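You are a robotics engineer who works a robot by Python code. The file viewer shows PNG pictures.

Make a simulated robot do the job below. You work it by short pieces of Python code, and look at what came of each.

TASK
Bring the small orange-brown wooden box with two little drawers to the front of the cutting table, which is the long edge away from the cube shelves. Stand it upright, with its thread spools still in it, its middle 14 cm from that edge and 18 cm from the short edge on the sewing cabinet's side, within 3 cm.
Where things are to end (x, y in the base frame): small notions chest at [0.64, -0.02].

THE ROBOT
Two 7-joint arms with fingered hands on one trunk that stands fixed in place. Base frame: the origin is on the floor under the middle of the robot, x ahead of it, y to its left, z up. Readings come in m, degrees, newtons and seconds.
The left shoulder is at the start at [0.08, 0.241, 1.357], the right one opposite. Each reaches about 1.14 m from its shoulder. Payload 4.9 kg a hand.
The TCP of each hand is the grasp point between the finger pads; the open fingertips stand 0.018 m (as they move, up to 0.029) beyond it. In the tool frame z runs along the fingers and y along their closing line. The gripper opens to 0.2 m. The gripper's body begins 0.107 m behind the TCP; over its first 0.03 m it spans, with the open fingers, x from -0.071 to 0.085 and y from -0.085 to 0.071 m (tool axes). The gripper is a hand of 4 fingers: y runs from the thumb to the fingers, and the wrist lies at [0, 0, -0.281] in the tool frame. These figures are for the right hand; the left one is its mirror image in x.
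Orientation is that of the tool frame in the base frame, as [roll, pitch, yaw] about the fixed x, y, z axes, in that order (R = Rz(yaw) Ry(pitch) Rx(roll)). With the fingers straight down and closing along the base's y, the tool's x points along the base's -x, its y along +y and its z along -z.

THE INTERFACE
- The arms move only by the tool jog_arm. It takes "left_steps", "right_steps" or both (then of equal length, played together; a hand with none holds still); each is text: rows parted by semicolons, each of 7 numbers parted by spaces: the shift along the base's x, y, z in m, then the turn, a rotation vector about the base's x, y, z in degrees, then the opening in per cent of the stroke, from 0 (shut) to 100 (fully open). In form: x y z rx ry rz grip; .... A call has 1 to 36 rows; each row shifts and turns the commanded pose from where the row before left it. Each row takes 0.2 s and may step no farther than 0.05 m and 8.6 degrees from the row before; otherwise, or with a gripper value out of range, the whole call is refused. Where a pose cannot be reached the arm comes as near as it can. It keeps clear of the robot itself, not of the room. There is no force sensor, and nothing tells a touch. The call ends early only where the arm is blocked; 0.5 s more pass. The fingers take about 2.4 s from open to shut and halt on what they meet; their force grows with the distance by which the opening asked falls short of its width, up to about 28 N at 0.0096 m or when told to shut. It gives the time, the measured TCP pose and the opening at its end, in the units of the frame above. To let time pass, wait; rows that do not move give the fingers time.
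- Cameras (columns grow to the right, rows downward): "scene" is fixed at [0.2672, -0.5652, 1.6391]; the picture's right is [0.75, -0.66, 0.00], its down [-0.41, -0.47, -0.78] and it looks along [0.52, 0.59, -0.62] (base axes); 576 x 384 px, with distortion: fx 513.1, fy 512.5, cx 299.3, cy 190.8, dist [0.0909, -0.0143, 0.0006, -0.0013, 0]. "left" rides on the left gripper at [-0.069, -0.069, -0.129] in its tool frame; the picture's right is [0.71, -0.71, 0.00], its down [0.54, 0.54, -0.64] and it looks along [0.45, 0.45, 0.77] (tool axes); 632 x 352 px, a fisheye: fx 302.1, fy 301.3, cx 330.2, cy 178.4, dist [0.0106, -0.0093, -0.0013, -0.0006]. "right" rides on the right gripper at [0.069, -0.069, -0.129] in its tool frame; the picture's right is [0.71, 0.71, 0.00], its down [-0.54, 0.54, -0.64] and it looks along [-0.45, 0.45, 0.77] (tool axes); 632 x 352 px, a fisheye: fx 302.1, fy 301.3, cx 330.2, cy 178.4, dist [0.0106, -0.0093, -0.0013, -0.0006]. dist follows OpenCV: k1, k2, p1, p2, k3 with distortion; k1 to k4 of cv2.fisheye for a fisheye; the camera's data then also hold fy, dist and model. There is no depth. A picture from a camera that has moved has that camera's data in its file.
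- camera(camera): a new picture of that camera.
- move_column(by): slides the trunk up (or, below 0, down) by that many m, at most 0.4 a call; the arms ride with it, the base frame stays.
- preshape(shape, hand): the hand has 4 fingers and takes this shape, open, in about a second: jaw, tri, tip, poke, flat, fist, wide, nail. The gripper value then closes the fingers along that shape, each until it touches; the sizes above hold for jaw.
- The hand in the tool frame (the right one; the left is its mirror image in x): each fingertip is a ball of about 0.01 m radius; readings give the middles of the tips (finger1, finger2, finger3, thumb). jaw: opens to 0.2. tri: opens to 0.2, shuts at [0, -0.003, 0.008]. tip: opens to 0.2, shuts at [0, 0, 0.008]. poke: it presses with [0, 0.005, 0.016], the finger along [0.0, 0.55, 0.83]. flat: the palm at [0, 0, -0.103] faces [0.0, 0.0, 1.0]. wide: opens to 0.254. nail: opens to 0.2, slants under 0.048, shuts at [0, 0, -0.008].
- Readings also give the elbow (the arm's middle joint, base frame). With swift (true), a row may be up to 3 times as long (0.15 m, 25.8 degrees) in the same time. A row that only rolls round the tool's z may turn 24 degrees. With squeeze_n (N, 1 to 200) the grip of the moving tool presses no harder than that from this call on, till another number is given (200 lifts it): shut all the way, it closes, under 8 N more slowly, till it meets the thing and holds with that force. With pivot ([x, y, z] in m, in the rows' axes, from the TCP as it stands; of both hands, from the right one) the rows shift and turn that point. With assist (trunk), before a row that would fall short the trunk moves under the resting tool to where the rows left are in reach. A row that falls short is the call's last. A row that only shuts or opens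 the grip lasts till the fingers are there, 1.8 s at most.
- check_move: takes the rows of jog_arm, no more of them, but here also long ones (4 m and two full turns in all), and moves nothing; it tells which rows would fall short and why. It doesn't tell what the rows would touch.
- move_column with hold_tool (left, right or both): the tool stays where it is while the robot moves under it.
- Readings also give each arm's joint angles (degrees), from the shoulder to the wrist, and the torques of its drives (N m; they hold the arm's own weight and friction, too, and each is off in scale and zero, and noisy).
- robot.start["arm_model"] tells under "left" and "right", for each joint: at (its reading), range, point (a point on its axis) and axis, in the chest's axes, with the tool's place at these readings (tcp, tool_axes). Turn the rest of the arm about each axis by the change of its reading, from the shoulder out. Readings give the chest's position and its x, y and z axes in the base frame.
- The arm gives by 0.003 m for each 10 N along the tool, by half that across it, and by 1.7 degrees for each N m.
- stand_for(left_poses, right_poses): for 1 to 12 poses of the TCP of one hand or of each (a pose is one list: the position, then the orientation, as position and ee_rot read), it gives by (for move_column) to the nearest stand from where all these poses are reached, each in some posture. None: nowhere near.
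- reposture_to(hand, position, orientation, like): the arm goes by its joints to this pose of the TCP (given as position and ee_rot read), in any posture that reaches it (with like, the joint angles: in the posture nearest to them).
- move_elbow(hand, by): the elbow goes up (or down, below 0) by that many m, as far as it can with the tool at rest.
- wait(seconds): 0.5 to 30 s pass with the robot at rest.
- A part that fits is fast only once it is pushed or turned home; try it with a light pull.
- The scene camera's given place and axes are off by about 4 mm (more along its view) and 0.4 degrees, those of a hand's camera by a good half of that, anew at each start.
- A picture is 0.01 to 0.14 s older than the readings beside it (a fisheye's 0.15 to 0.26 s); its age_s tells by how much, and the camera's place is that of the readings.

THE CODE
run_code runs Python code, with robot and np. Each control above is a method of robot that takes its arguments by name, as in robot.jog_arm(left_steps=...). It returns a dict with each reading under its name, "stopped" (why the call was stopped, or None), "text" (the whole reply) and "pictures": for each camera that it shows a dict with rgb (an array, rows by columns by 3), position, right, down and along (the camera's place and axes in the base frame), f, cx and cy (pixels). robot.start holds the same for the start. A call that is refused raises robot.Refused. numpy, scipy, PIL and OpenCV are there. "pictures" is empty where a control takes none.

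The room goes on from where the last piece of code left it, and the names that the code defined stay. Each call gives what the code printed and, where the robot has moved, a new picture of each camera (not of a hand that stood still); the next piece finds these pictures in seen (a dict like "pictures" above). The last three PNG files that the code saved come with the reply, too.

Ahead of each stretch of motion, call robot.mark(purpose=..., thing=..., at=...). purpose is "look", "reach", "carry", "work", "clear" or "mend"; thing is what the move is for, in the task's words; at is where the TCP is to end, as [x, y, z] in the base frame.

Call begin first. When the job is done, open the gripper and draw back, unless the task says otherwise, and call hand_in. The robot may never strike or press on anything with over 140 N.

Request:
begin()

```text
The code runs in /workdir/runs/start0.
clock: 0.0
left_position: [0.65, 0.1903, 1.2145]
left_ee_rot: [-180.0, -0.1, 180.0]
left_grip_width: 0.1999
left_shape: jaw
left_fingertips: [[-0.1101, -0.0005, 0.0084], [-0.0002, 0.1099, 0.008], [0.1104, 0.0, 0.0081], [-0.0002, -0.1104, 0.0079]]
left_joint angles: [41.2, 83.3, -65.4, 106.3, 89.9, -115.3, 153.6]
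left_joint torques: [-1.96, 32.79, 16.9, 2.23, 0.5, 0.28, -0.25]
left_elbow: [0.4424, 0.5071, 1.3219]
right_position: [0.686, -0.4355, 1.2002]
right_ee_rot: [-180.0, 0.0, 179.9]
right_grip_width: 0.1996
right_shape: jaw
right_fingertips: [[0.1092, -0.0004, 0.0076], [-0.0003, 0.1087, 0.0079], [-0.109, 0.0003, 0.0083], [-0.0001, -0.1103, 0.0079]]
right_joint angles: [-27.8, 98.2, 82.0, 95.1, 81.3, 97.0, 21.7]
right_joint torques: [-0.5, 28.87, -18.94, -2.16, -0.03, -0.2, 0.08]
right_elbow: [0.4924, -0.0678, 1.4261]
trunk travel left (down, up): [-0.375, 0.465]
chest position: [0.0078, 0.001, 1.3576]
chest axes: [[1.0, -0.0002, -0.0054], [0.0002, 1.0, -0.0007], [0.0054, 0.0007, 1.0]]
at 0 s; pictures: scene, right, left
```

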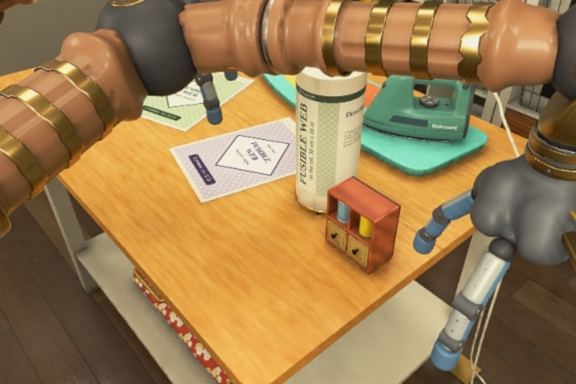

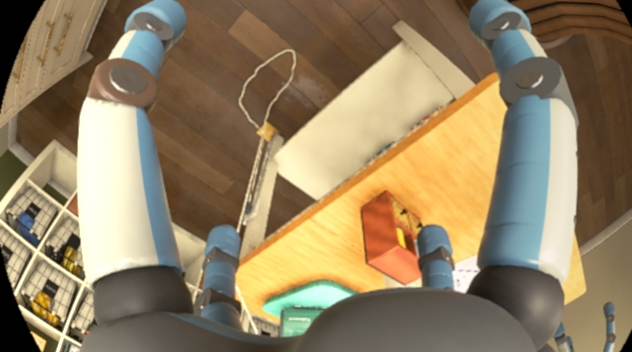

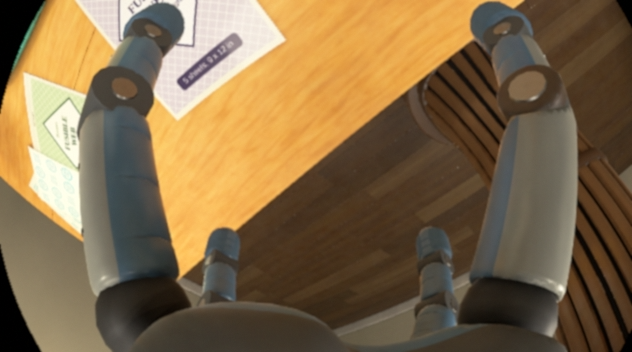

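```python
import cv2, json
from PIL import Image
S=robot.start
print(S.keys())
for k,p in S['pictures'].items():
    print(k,{a:(b if a!='rgb' else b.shape) for a,b in p.items()})
    im=Image.fromarray(p['rgb']); im.save(f'start_{k}_raw.png')
for k,p in S['pictures'].items():
    im=Image.fromarray(p['rgb']); im.resize((im.width*3,im.height*3),Image.LANCZOS).save(f'start_{k}.png')
print(S['arm_model'])
```

```text
dict_keys(['stopped', 'text', 'clock', 'left_position', 'left_ee_rot', 'left_grip_width', 'left_shape', 'left_fingertips', 'left_joint angles', 'left_joint torques', 'left_elbow', 'right_position', 'right_ee_rot', 'right_grip_width', 'right_shape', 'right_fingertips', 'right_joint angles', 'right_joint torques', 'right_elbow', 'trunk travel left (down, up)', 'chest position', 'chest axes', 'pictures', 'arm_model'])
scene {'position': array([ 0.2672, -0.5652,  1.6391]), 'right': array([ 0.7531, -0.6579,  0.    ]), 'down': array([-0.4094, -0.4686, -0.7828]), 'along': array([ 0.5151,  0.5895, -0.6222]), 'f': 513.1, 'cx': 299.3, 'cy': 190.8, 'fy': 512.5, 'dist': array([ 0.0909, -0.0143,  0.0006, -0.0013,  0.    ]), 'model': 'radial', 'age_s': 0.047, 'rgb': (384, 576, 3)}
right {'position': array([ 0.6185, -0.5045,  1.3297]), 'right': array([-0.706 ,  0.7082,  0.    ]), 'down': array([0.543 , 0.5413, 0.642 ]), 'along': array([ 0.4546,  0.4533, -0.7667]), 'f': 302.1, 'cx': 330.2, 'cy': 178.4, 'fy': 301.3, 'dist': array([ 0.0106, -0.0093, -0.0013, -0.0006]), 'model': 'fisheye', 'age_s': 0.19, 'rgb': (352, 632, 3)}
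left {'position': array([0.7196, 0.123 , 1.3443]), 'right': array([-0.7065, -0.7077,  0.0015]), 'down': array([-0.5408,  0.5412,  0.644 ]), 'along': array([-0.4566,  0.4541, -0.765 ]), 'f': 302.1, 'cx': 330.2, 'cy': 178.4, 'fy': 301.3, 'dist': array([ 0.0106, -0.0093, -0.0013, -0.0006]), 'model': 'fisheye', 'age_s': 0.241, 'rgb': (352, 632, 3)}
{'left': {'at': [41.19, 83.26, -65.43, 106.28, 89.95, -115.34, 153.56], 'range': [[-107.0, 107.0], [-66.0, 124.0], [-147.0, 147.0], [2.0, 147.0], [-164.0, 164.0], [-115.0, 115.0], [-172.0, 172.0]], 'point': [[0.0721, 0.2398, 0.111], [0.0727, 0.2399, 0.0007], [0.1731, 0.3277, -0.0144], [0.4334, 0.5054, -0.0326], [0.5231, 0.4169, 0.0247], [0.6349, 0.1896, 0.1456], [0.6356, 0.1896, 0.0756]], 'axis': [[-0.0054, -0.0007, 1.0], [0.6585, -0.7525, 0.003], [-0.7479, -0.6541, 0.1129], [0.1983, -0.3825, -0.9024], [-0.3984, 0.8098, -0.4308], [-0.8954, -0.4453, -0.009], [-0.0094, -0.0012, 1.0]], 'slides': [False, False, False, False, False, False, False], 'tcp': [0.6376, 0.1899, -0.1351], 'tool_axes': [[-1.0, 0.0, -0.0094], [0.0, 1.0, 0.0012], [0.0094, 0.0012, -1.0]]}, 'right': {'at': [-27.81, 98.18, 82.03, 95.08, 81.32, 97.04, 21.67], 'range': [[-107.0, 107.0], [-66.0, 124.0], [-147.0, 147.0], [2.0, 147.0], [-164.0, 164.0], [-115.0, 115.0], [-172.0, 172.0]], 'point': [[0.0721, -0.242, 0.1107], [0.0727, -0.242, 0.0004], [0.1901, -0.18, 0.0201], [0.4823, -0.0722, 0.072], [0.5681, -0.1782, 0.0951], [0.6705, -0.4372, 0.1303], [0.6712, -0.4372, 0.0603]], 'axis': [[0.0054, 0.0007, -1.0], [0.4665, -0.8845, 0.0018], [0.8747, 0.4617, 0.1473], [0.1945, -0.0562, -0.9793], [0.3646, -0.9227, 0.1254], [0.9295, 0.3686, 0.0094], [0.0098, 0.0009, -1.0]], 'slides': [False, False, False, False, False, False, False], 'tcp': [0.6732, -0.437, -0.1504], 'tool_axes':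 [[-1.0, 0.0007, -0.0098], [0.0007, 1.0, 0.0009], [0.0098, 0.0009, -1.0]]}}
at 0 s; pictures: start_scene.png, start_right.png, start_left.png
```

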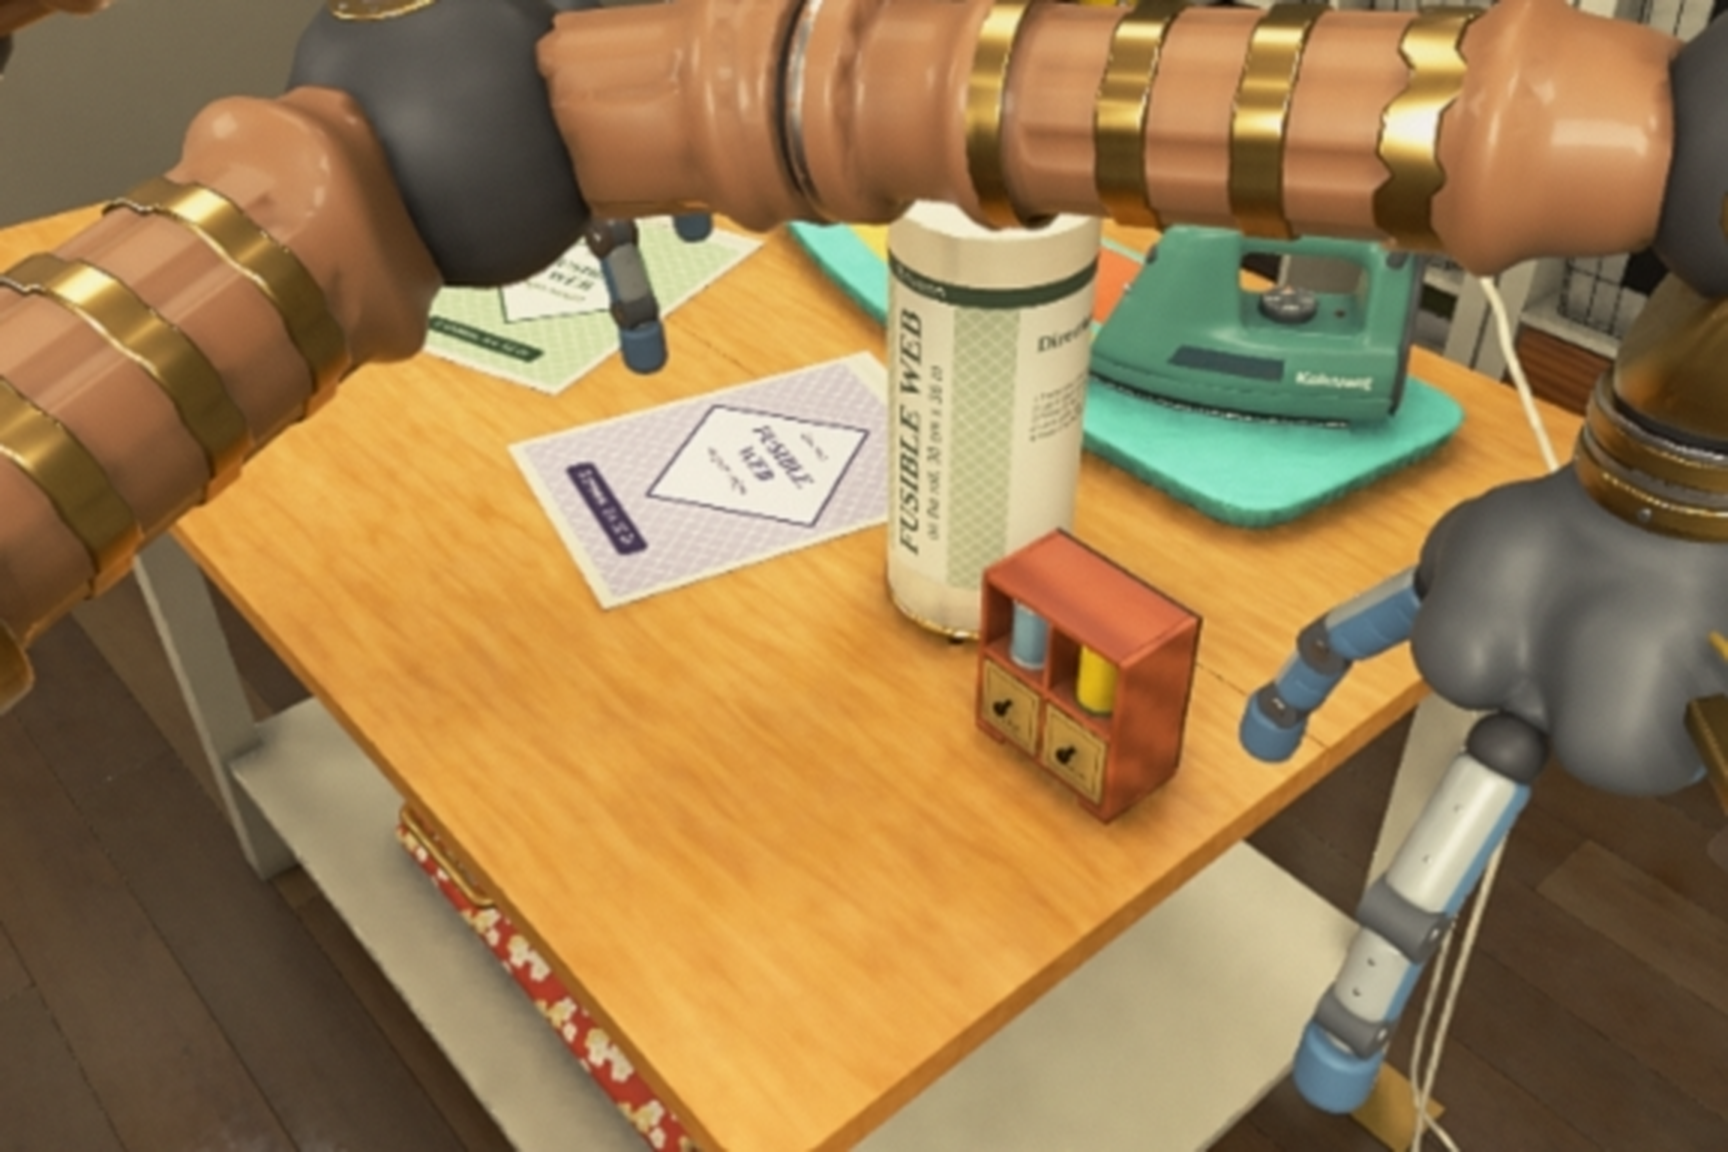

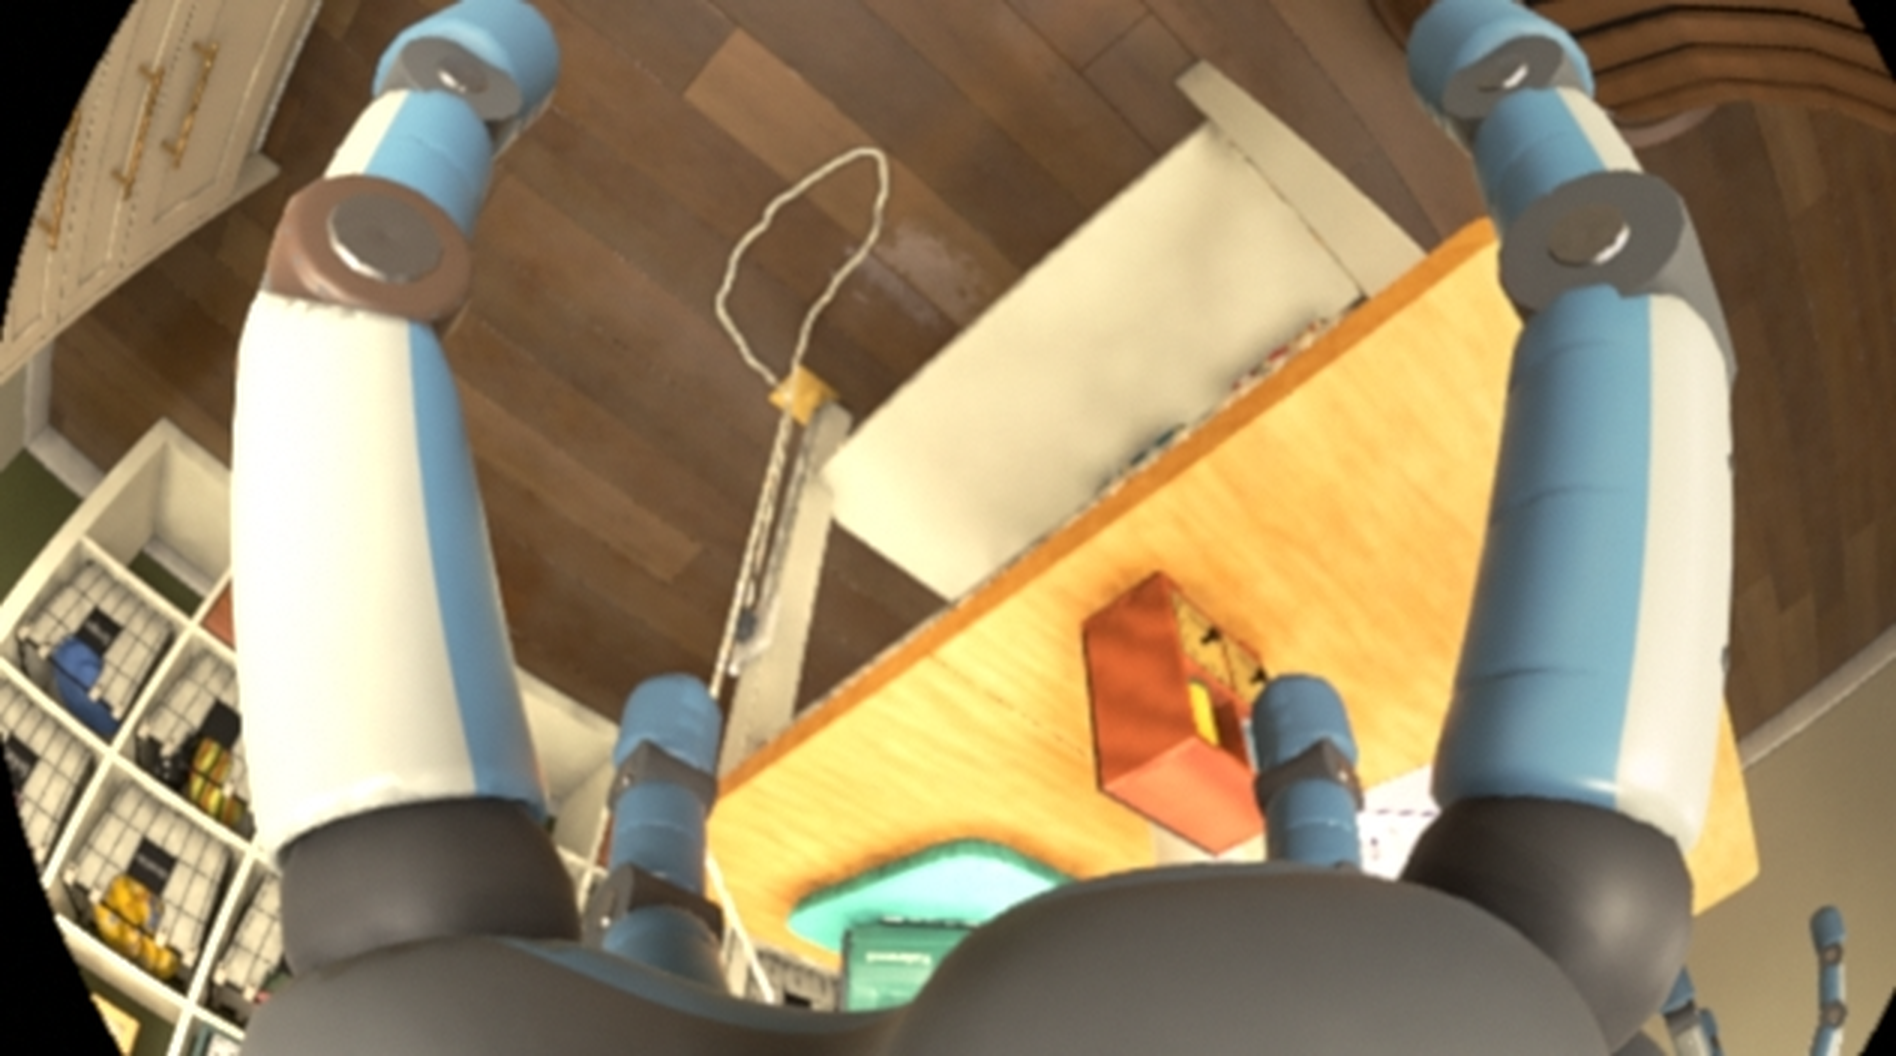

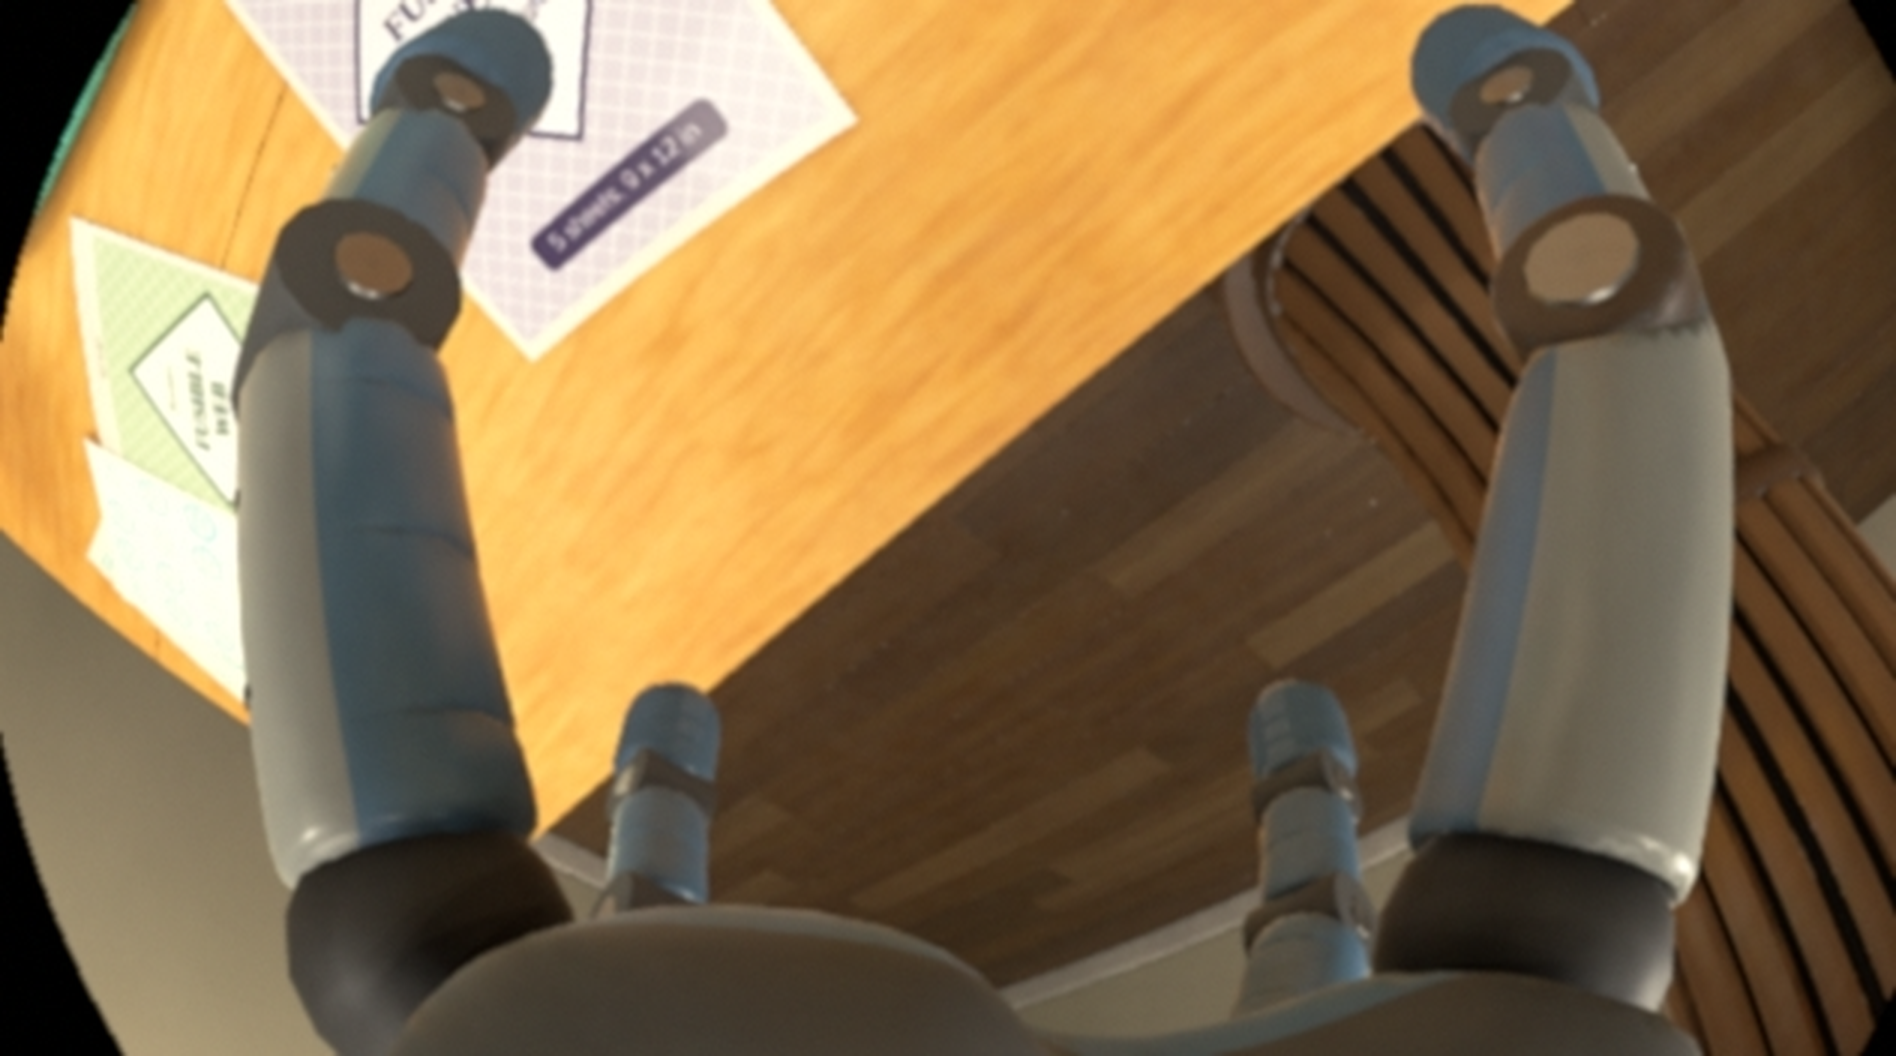

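```python
def Kof(p): return np.array([[p['f'],0,p['cx']],[0,p.get('fy',p['f']),p['cy']],[0,0,1.]])
def Rof(p): return np.stack([p['right'],p['down'],p['along']],1)
def ray(p,uv):
    pt=np.array(uv,float).reshape(-1,1,2)
    if p['model']=='fisheye': n=cv2.fisheye.undistortPoints(pt,Kof(p),np.array(p['dist'],float))
    else: n=cv2.undistortPoints(pt,Kof(p),np.array(p['dist'],float))
    d=Rof(p)@np.array([n[0,0,0],n[0,0,1],1.]); return np.array(p['position']),d/np.linalg.norm(d)
def proj(p,X):
    X=np.array(X,float).reshape(-1,3); c=(X-p['position'])@Rof(p)
    if p['model']=='fisheye':
        r=np.hypot(c[:,0],c[:,1]); th=np.arctan2(r,c[:,2]); k=p['dist']
        td=th*(1+k[0]*th**2+k[1]*th**4+k[2]*th**6+k[3]*th**8)
        return np.stack([p['f']*td*c[:,0]/r+p['cx'],p['fy']*td*c[:,1]/r+p['cy']],1)
    u,_=cv2.projectPoints(c,np.zeros(3),np.zeros(3),Kof(p),np.array(p['dist'],float)); return u.reshape(-1,2)
def onz(p,uv,z):
    o,d=ray(p,uv); return o+d*(z-o[2])/d[2]
def tri(*obs):
    A=np.zeros((3,3));b=np.zeros(3);rs=[]
    for p,uv in obs:
        o,d=ray(p,uv);M=np.eye(3)-np.outer(d,d);A+=M;b+=M@o;rs.append((o,d))
    X=np.linalg.solve(A,b)
    return X,[round(float(np.linalg.norm(np.cross(X-o,d))),4) for o,d in rs]
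def crop(p,box,s,name,pts=None,lines=None):
    x0,y0,x1,y1=box
    im=cv2.resize(np.ascontiguousarray(p['rgb'][y0:y1,x0:x1]),None,fx=s,fy=s,interpolation=cv2.INTER_CUBIC)
    T=lambda u:(int(round((u[0]-x0+.5)*s-.5)),int(round((u[1]-y0+.5)*s-.5)))
    for x in range((x0+9)//10*10,x1,10):
        a=T((x,y0))[0]; cv2.line(im,(a,0),(a,8),(0,255,255),1); cv2.putText(im,str(x),(a-12,20),0,.4,(0,0,255),1)
    for y in range((y0+9)//10*10,y1,10):
        a=T((x0,y))[1]; cv2.line(im,(0,a),(8,a),(0,255,255),1); cv2.putText(im,str(y),(10,a+4),0,.4,(0,0,255),1)
    if pts is not None:
        for u in pts: cv2.circle(im,T(u),3,(0,255,0),1)
    if lines is not None:
        for a,b in lines: cv2.line(im,T(a),T(b),(0,255,255),1)
    Image.fromarray(im).save(name)
P0=S['pictures']
crop(P0['scene'],(290,160,420,290),9,'c1.png')
crop(P0['right'],(340,175,450,300),9,'c2.png')
```

```text
at 0 s; pictures: c1.png, c2.png
```

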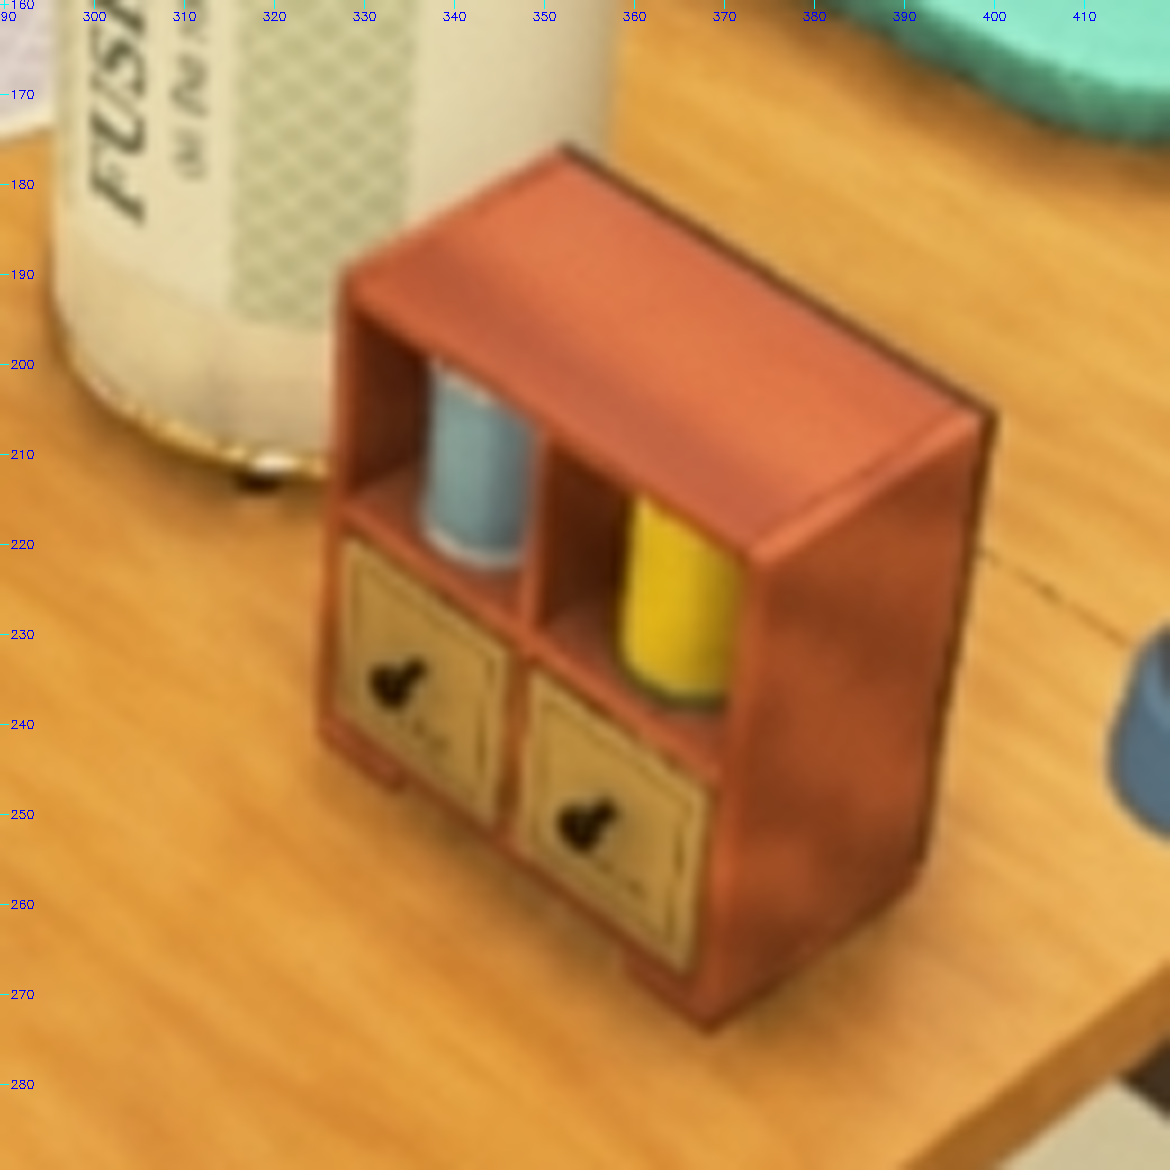

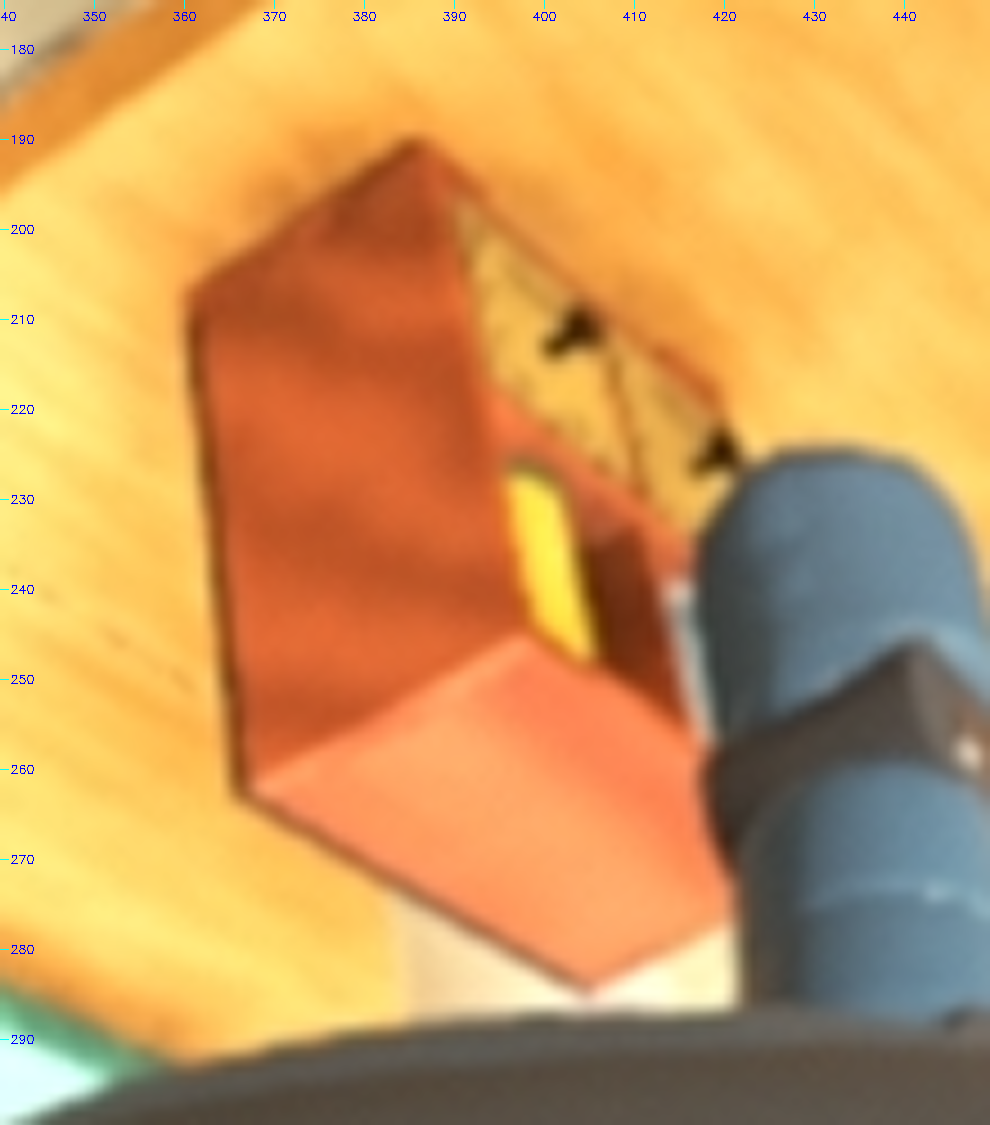

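```python
sc,rc,lc=P0['scene'],P0['right'],P0['left']
C={'top_front_R':((373.8,221.3),(397.6,245)),'top_back_R':((400.3,205.3),(365.3,263)),'top_back_L':((352.3,175.3),(405,285)),
 'bot_front_R':((368.2,274.3),(386,189.7)),'bot_back_R':((392.3,256.5),(360,207.5)),'bot_front_L':((324.7,241.5),(419.5,218)),'knobR':((354,251.5),(404.3,210.3)),'knobL':((333,235.5),(420,224.5))}
for k,(a,b) in C.items():
    X,r=tri((sc,a),(rc,b)); print(k,X.round(4),r)
# purple packet corners from scene/left
for a,b in [((201.5,202.5),(285.5,40)),((169.7,148.5),(177.5,119.5))]:
    print(tri((sc,a),(lc,b)))
```

```text
top_front_R [ 0.8294 -0.1284  1.0137] [0.0009, 0.0009]
top_back_R [ 0.9007 -0.131   1.0156] [0.0022, 0.0022]
top_back_L [ 0.8939 -0.0112  1.0217] [0.0017, 0.0017]
bot_front_R [ 0.8316 -0.1282  0.8692] [0.0002, 0.0002]
bot_back_R [ 0.9042 -0.1282  0.8703] [0.0005, 0.0005]
bot_front_L [ 0.8277 -0.0062  0.8739] [0.0005, 0.0005]
knobR [ 0.8162 -0.0993  0.9209] [0.0006, 0.0006]
knobL [ 0.8163 -0.0403  0.9224] [0.0001, 0.0001]
(array([0.6876798 , 0.24640349, 0.89959914]), [0.0019, 0.0019])
(array([0.74624466, 0.48687164, 0.89716239]), [0.0018, 0.0018])
at 0 s; pictures: none, as the robot has not moved
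```

```python
def edgepts(p,a,b,n=12,w=5,sign=0,ch=None):
    a=np.array(a,float);b=np.array(b,float);t=(b-a)/np.linalg.norm(b-a);nn=np.array([-t[1],t[0]])
    g=p['rgb'].astype(np.float32); g=g.mean(2) if ch is None else g[:,:,ch]
    from scipy.ndimage import map_coordinates,gaussian_filter1d
    out=[]
    for s in np.linspace(0,1,n):
        c=a+(b-a)*s; o=np.arange(-w,w+.01,.1)
        prof=np.mean([map_coordinates(g,[(c[1]+o*nn[1]+k*t[1]),(c[0]+o*nn[0]+k*t[0])],order=1,mode='nearest') for k in(-2,-1,0,1,2)],0)
        d=gaussian_filter1d(prof,5,order=1); d=np.abs(d) if sign==0 else d*sign
        out.append(c+nn*o[np.argmax(d)])
    return np.array(out)
from scipy.spatial.transform import Rotation as Rot
def tips(S,h):
    R=Rot.from_euler('xyz',S[h+'_ee_rot'],degrees=True).as_matrix()
    return np.array(S[h+'_position'])+np.array(S[h+'_fingertips'])@R.T
tr,tl=tips(S,'right'),tips(S,'left')
print(tr.round(3),tl.round(3))
print(proj(sc,tr).round(1),proj(sc,tl).round(1))
print(proj(rc,tr).round(1),proj(rc,tl).round(1))
print(proj(lc,tl).round(1))
crop(sc,(400,190,520,384),6,'c1.png',pts=proj(sc,tr))
crop(sc,(140,50,300,215),6,'c2.png',pts=proj(sc,tl))
crop(sc,(30,150,330,384),4,'c3.png')
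```

```text
[[ 0.577 -0.436  1.193]
 [ 0.686 -0.327  1.192]
 [ 0.795 -0.435  1.192]
 [ 0.686 -0.546  1.192]] [[0.76  0.19  1.206]
 [0.65  0.3   1.206]
 [0.54  0.19  1.207]
 [0.65  0.08  1.207]]
[[449.3 355.1]
 [428.5 244.8]
 [560.2 252. ]
 [618.2 369.3]] [[232.4  75.6]
 [149.8  72. ]
 [121.7 113.7]
 [216.5 117.5]]
[[493.7  25.2]
 [433.2 237.6]
 [230.1 237.5]
 [169.1  23.8]] [[516.8 355.7]
 [567.5 339.9]
 [608.6 307.2]
 [557.5 325.8]]
[[171.2  22.3]
 [229.1 237.3]
 [434.4 237.5]
 [495.2  23.9]]
at 0 s; pictures: c1.png, c2.png, c3.png
```

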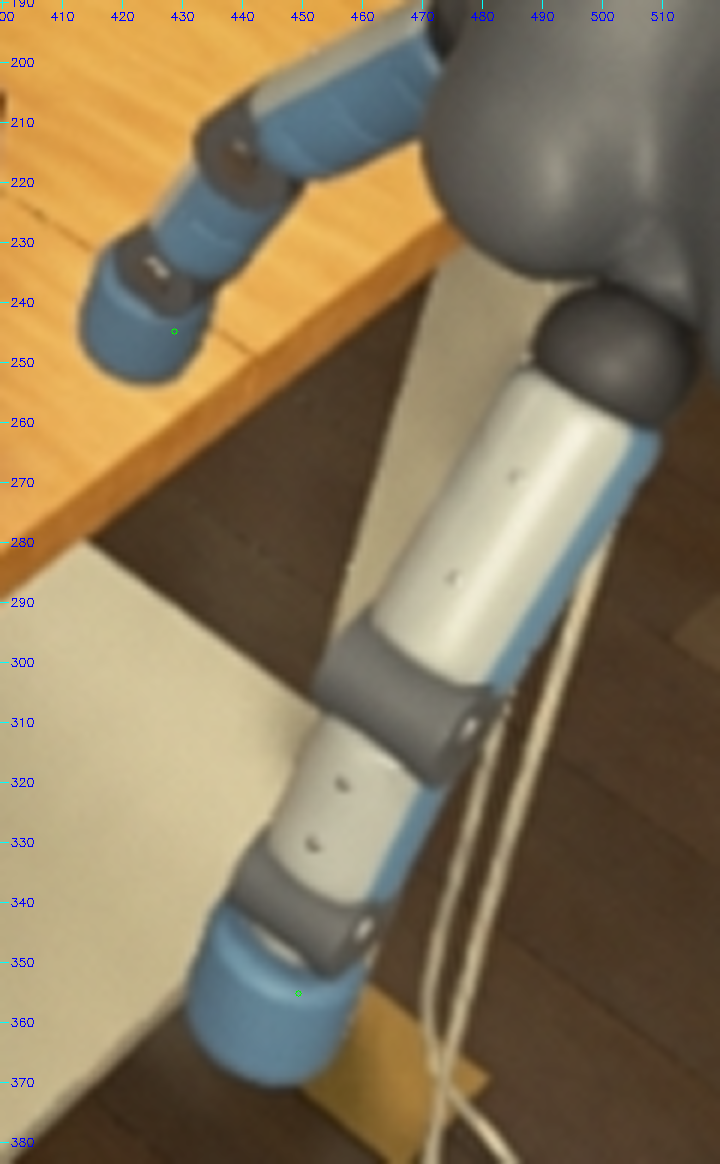

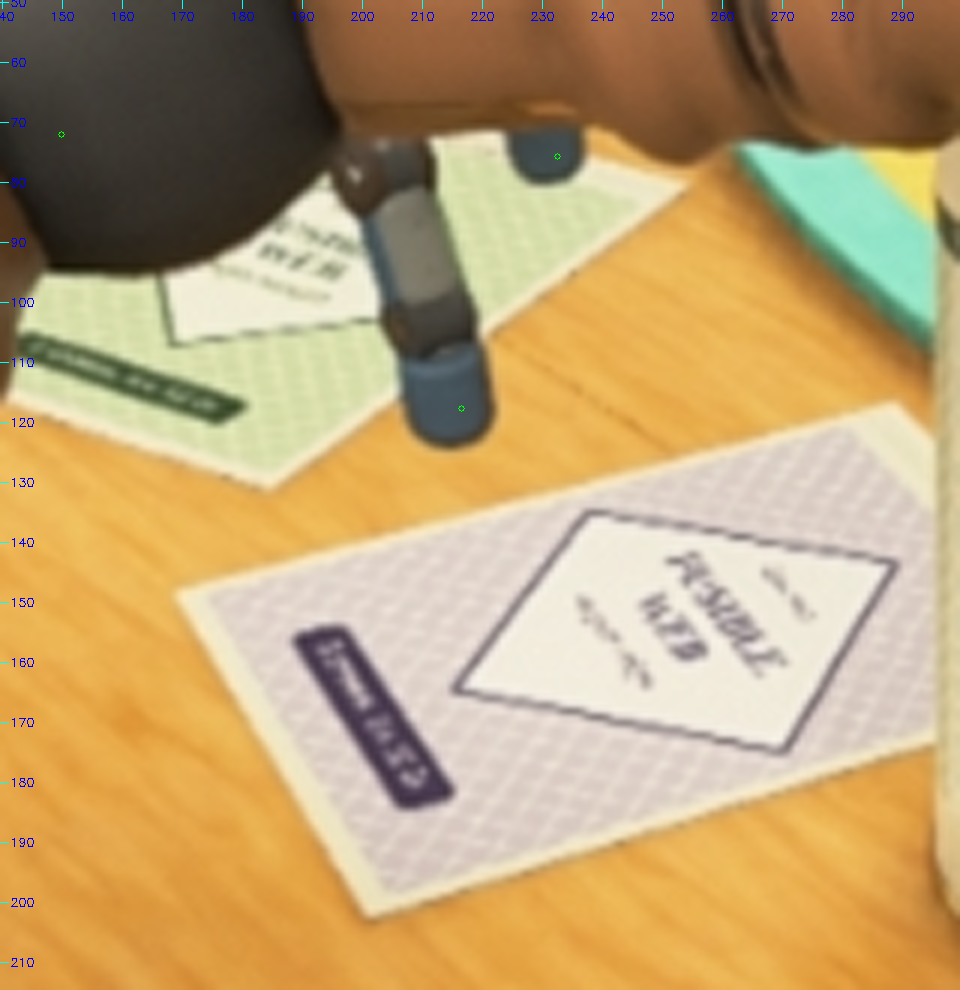

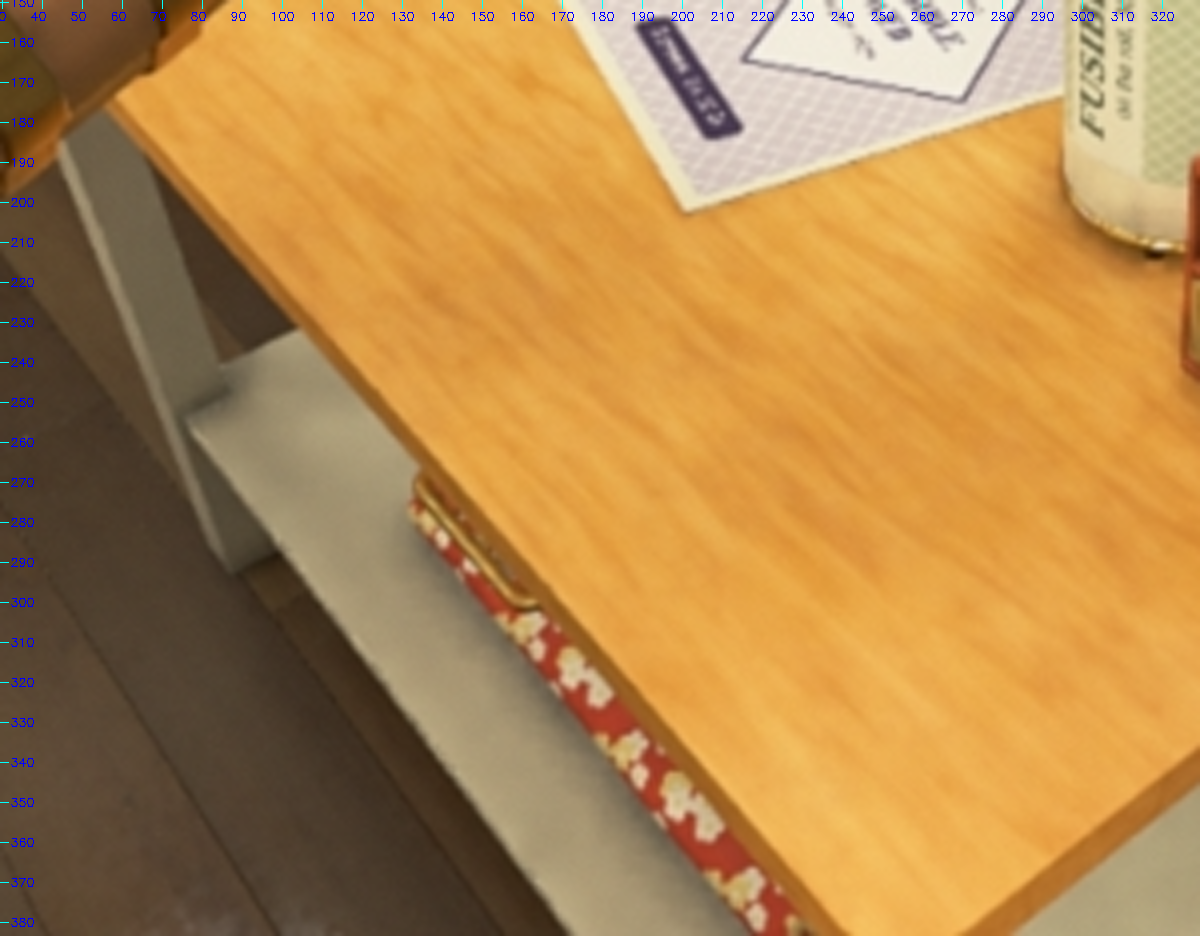

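```python
from scipy.optimize import least_squares
eF_sc=edgepts(sc,(64,178),(238,378),n=14,w=3,ch=0)
eR_sc=edgepts(sc,(275,380),(470,227),n=14,w=2.5,ch=1)
eF_lc=edgepts(lc,(245,225),(465,45),n=12,w=5,ch=0)
eR_rc=edgepts(rc,(250,262),(490,87),n=14,w=4,ch=1)
crop(sc,(30,150,500,384),3,'c1.png',pts=np.r_[eF_sc,eR_sc])
crop(lc,(160,0,540,300),3,'c2.png',pts=eF_lc)
crop(rc,(200,40,600,320),3,'c3.png',pts=eR_rc)
for z in(0.87,0.88,0.89,0.90):
    print(z)
    print(' F sc',np.array([onz(sc,u,z)[:2] for u in eF_sc[[0,4,9,13]]]).round(3).tolist())
    print(' F lc',np.array([onz(lc,u,z)[:2] for u in eF_lc[[0,4,8,11]]]).round(3).tolist())
    print(' R sc',np.array([onz(sc,u,z)[:2] for u in eR_sc[[0,4,8,13]]]).round(3).tolist())
    print(' R rc',np.array([onz(rc,u,z)[:2] for u in eR_rc[[0,4,8,13]]]).round(3).tolist())
```

```text
0.87
 F sc [[0.501, 0.577], [0.502, 0.292], [0.503, 0.023], [0.503, -0.142]]
 F lc [[0.485, 0.655], [0.484, 0.376], [0.484, 0.178], [0.484, 0.042]]
 R sc [[0.548, -0.183], [0.685, -0.182], [0.849, -0.182], [1.101, -0.181]]
 R rc [[1.256, -0.185], [0.96, -0.184], [0.759, -0.185], [0.544, -0.185]]
0.88
 F sc [[0.498, 0.562], [0.499, 0.281], [0.5, 0.016], [0.5, -0.147]]
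 F lc [[0.49, 0.644], [0.489, 0.371], [0.489, 0.177], [0.489, 0.044]]
 R sc [[0.544, -0.188], [0.679, -0.187], [0.841, -0.187], [1.09, -0.186]]
 R rc [[1.242, -0.192], [0.953, -0.191], [0.756, -0.192], [0.546, -0.192]]
0.89
 F sc [[0.495, 0.547], [0.496, 0.27], [0.497, 0.008], [0.497, -0.153]]
 F lc [[0.495, 0.633], [0.494, 0.366], [0.494, 0.176], [0.494, 0.046]]
 R sc [[0.54, -0.193], [0.674, -0.192], [0.834, -0.192], [1.079, -0.191]]
 R rc [[1.228, -0.198], [0.945, -0.198], [0.753, -0.199], [0.548, -0.199]]
0.9
 F sc [[0.492, 0.532], [0.493, 0.258], [0.494, 0.0], [0.494, -0.158]]
 F lc [[0.499, 0.622], [0.499, 0.36], [0.499, 0.175], [0.499, 0.047]]
 R sc [[0.537, -0.198], [0.669, -0.197], [0.826, -0.197], [1.069, -0.196]]
 R rc [[1.214, -0.205], [0.938, -0.205], [0.749, -0.206], [0.549, -0.206]]
at 0 s; pictures: c1.png, c2.png, c3.png
```

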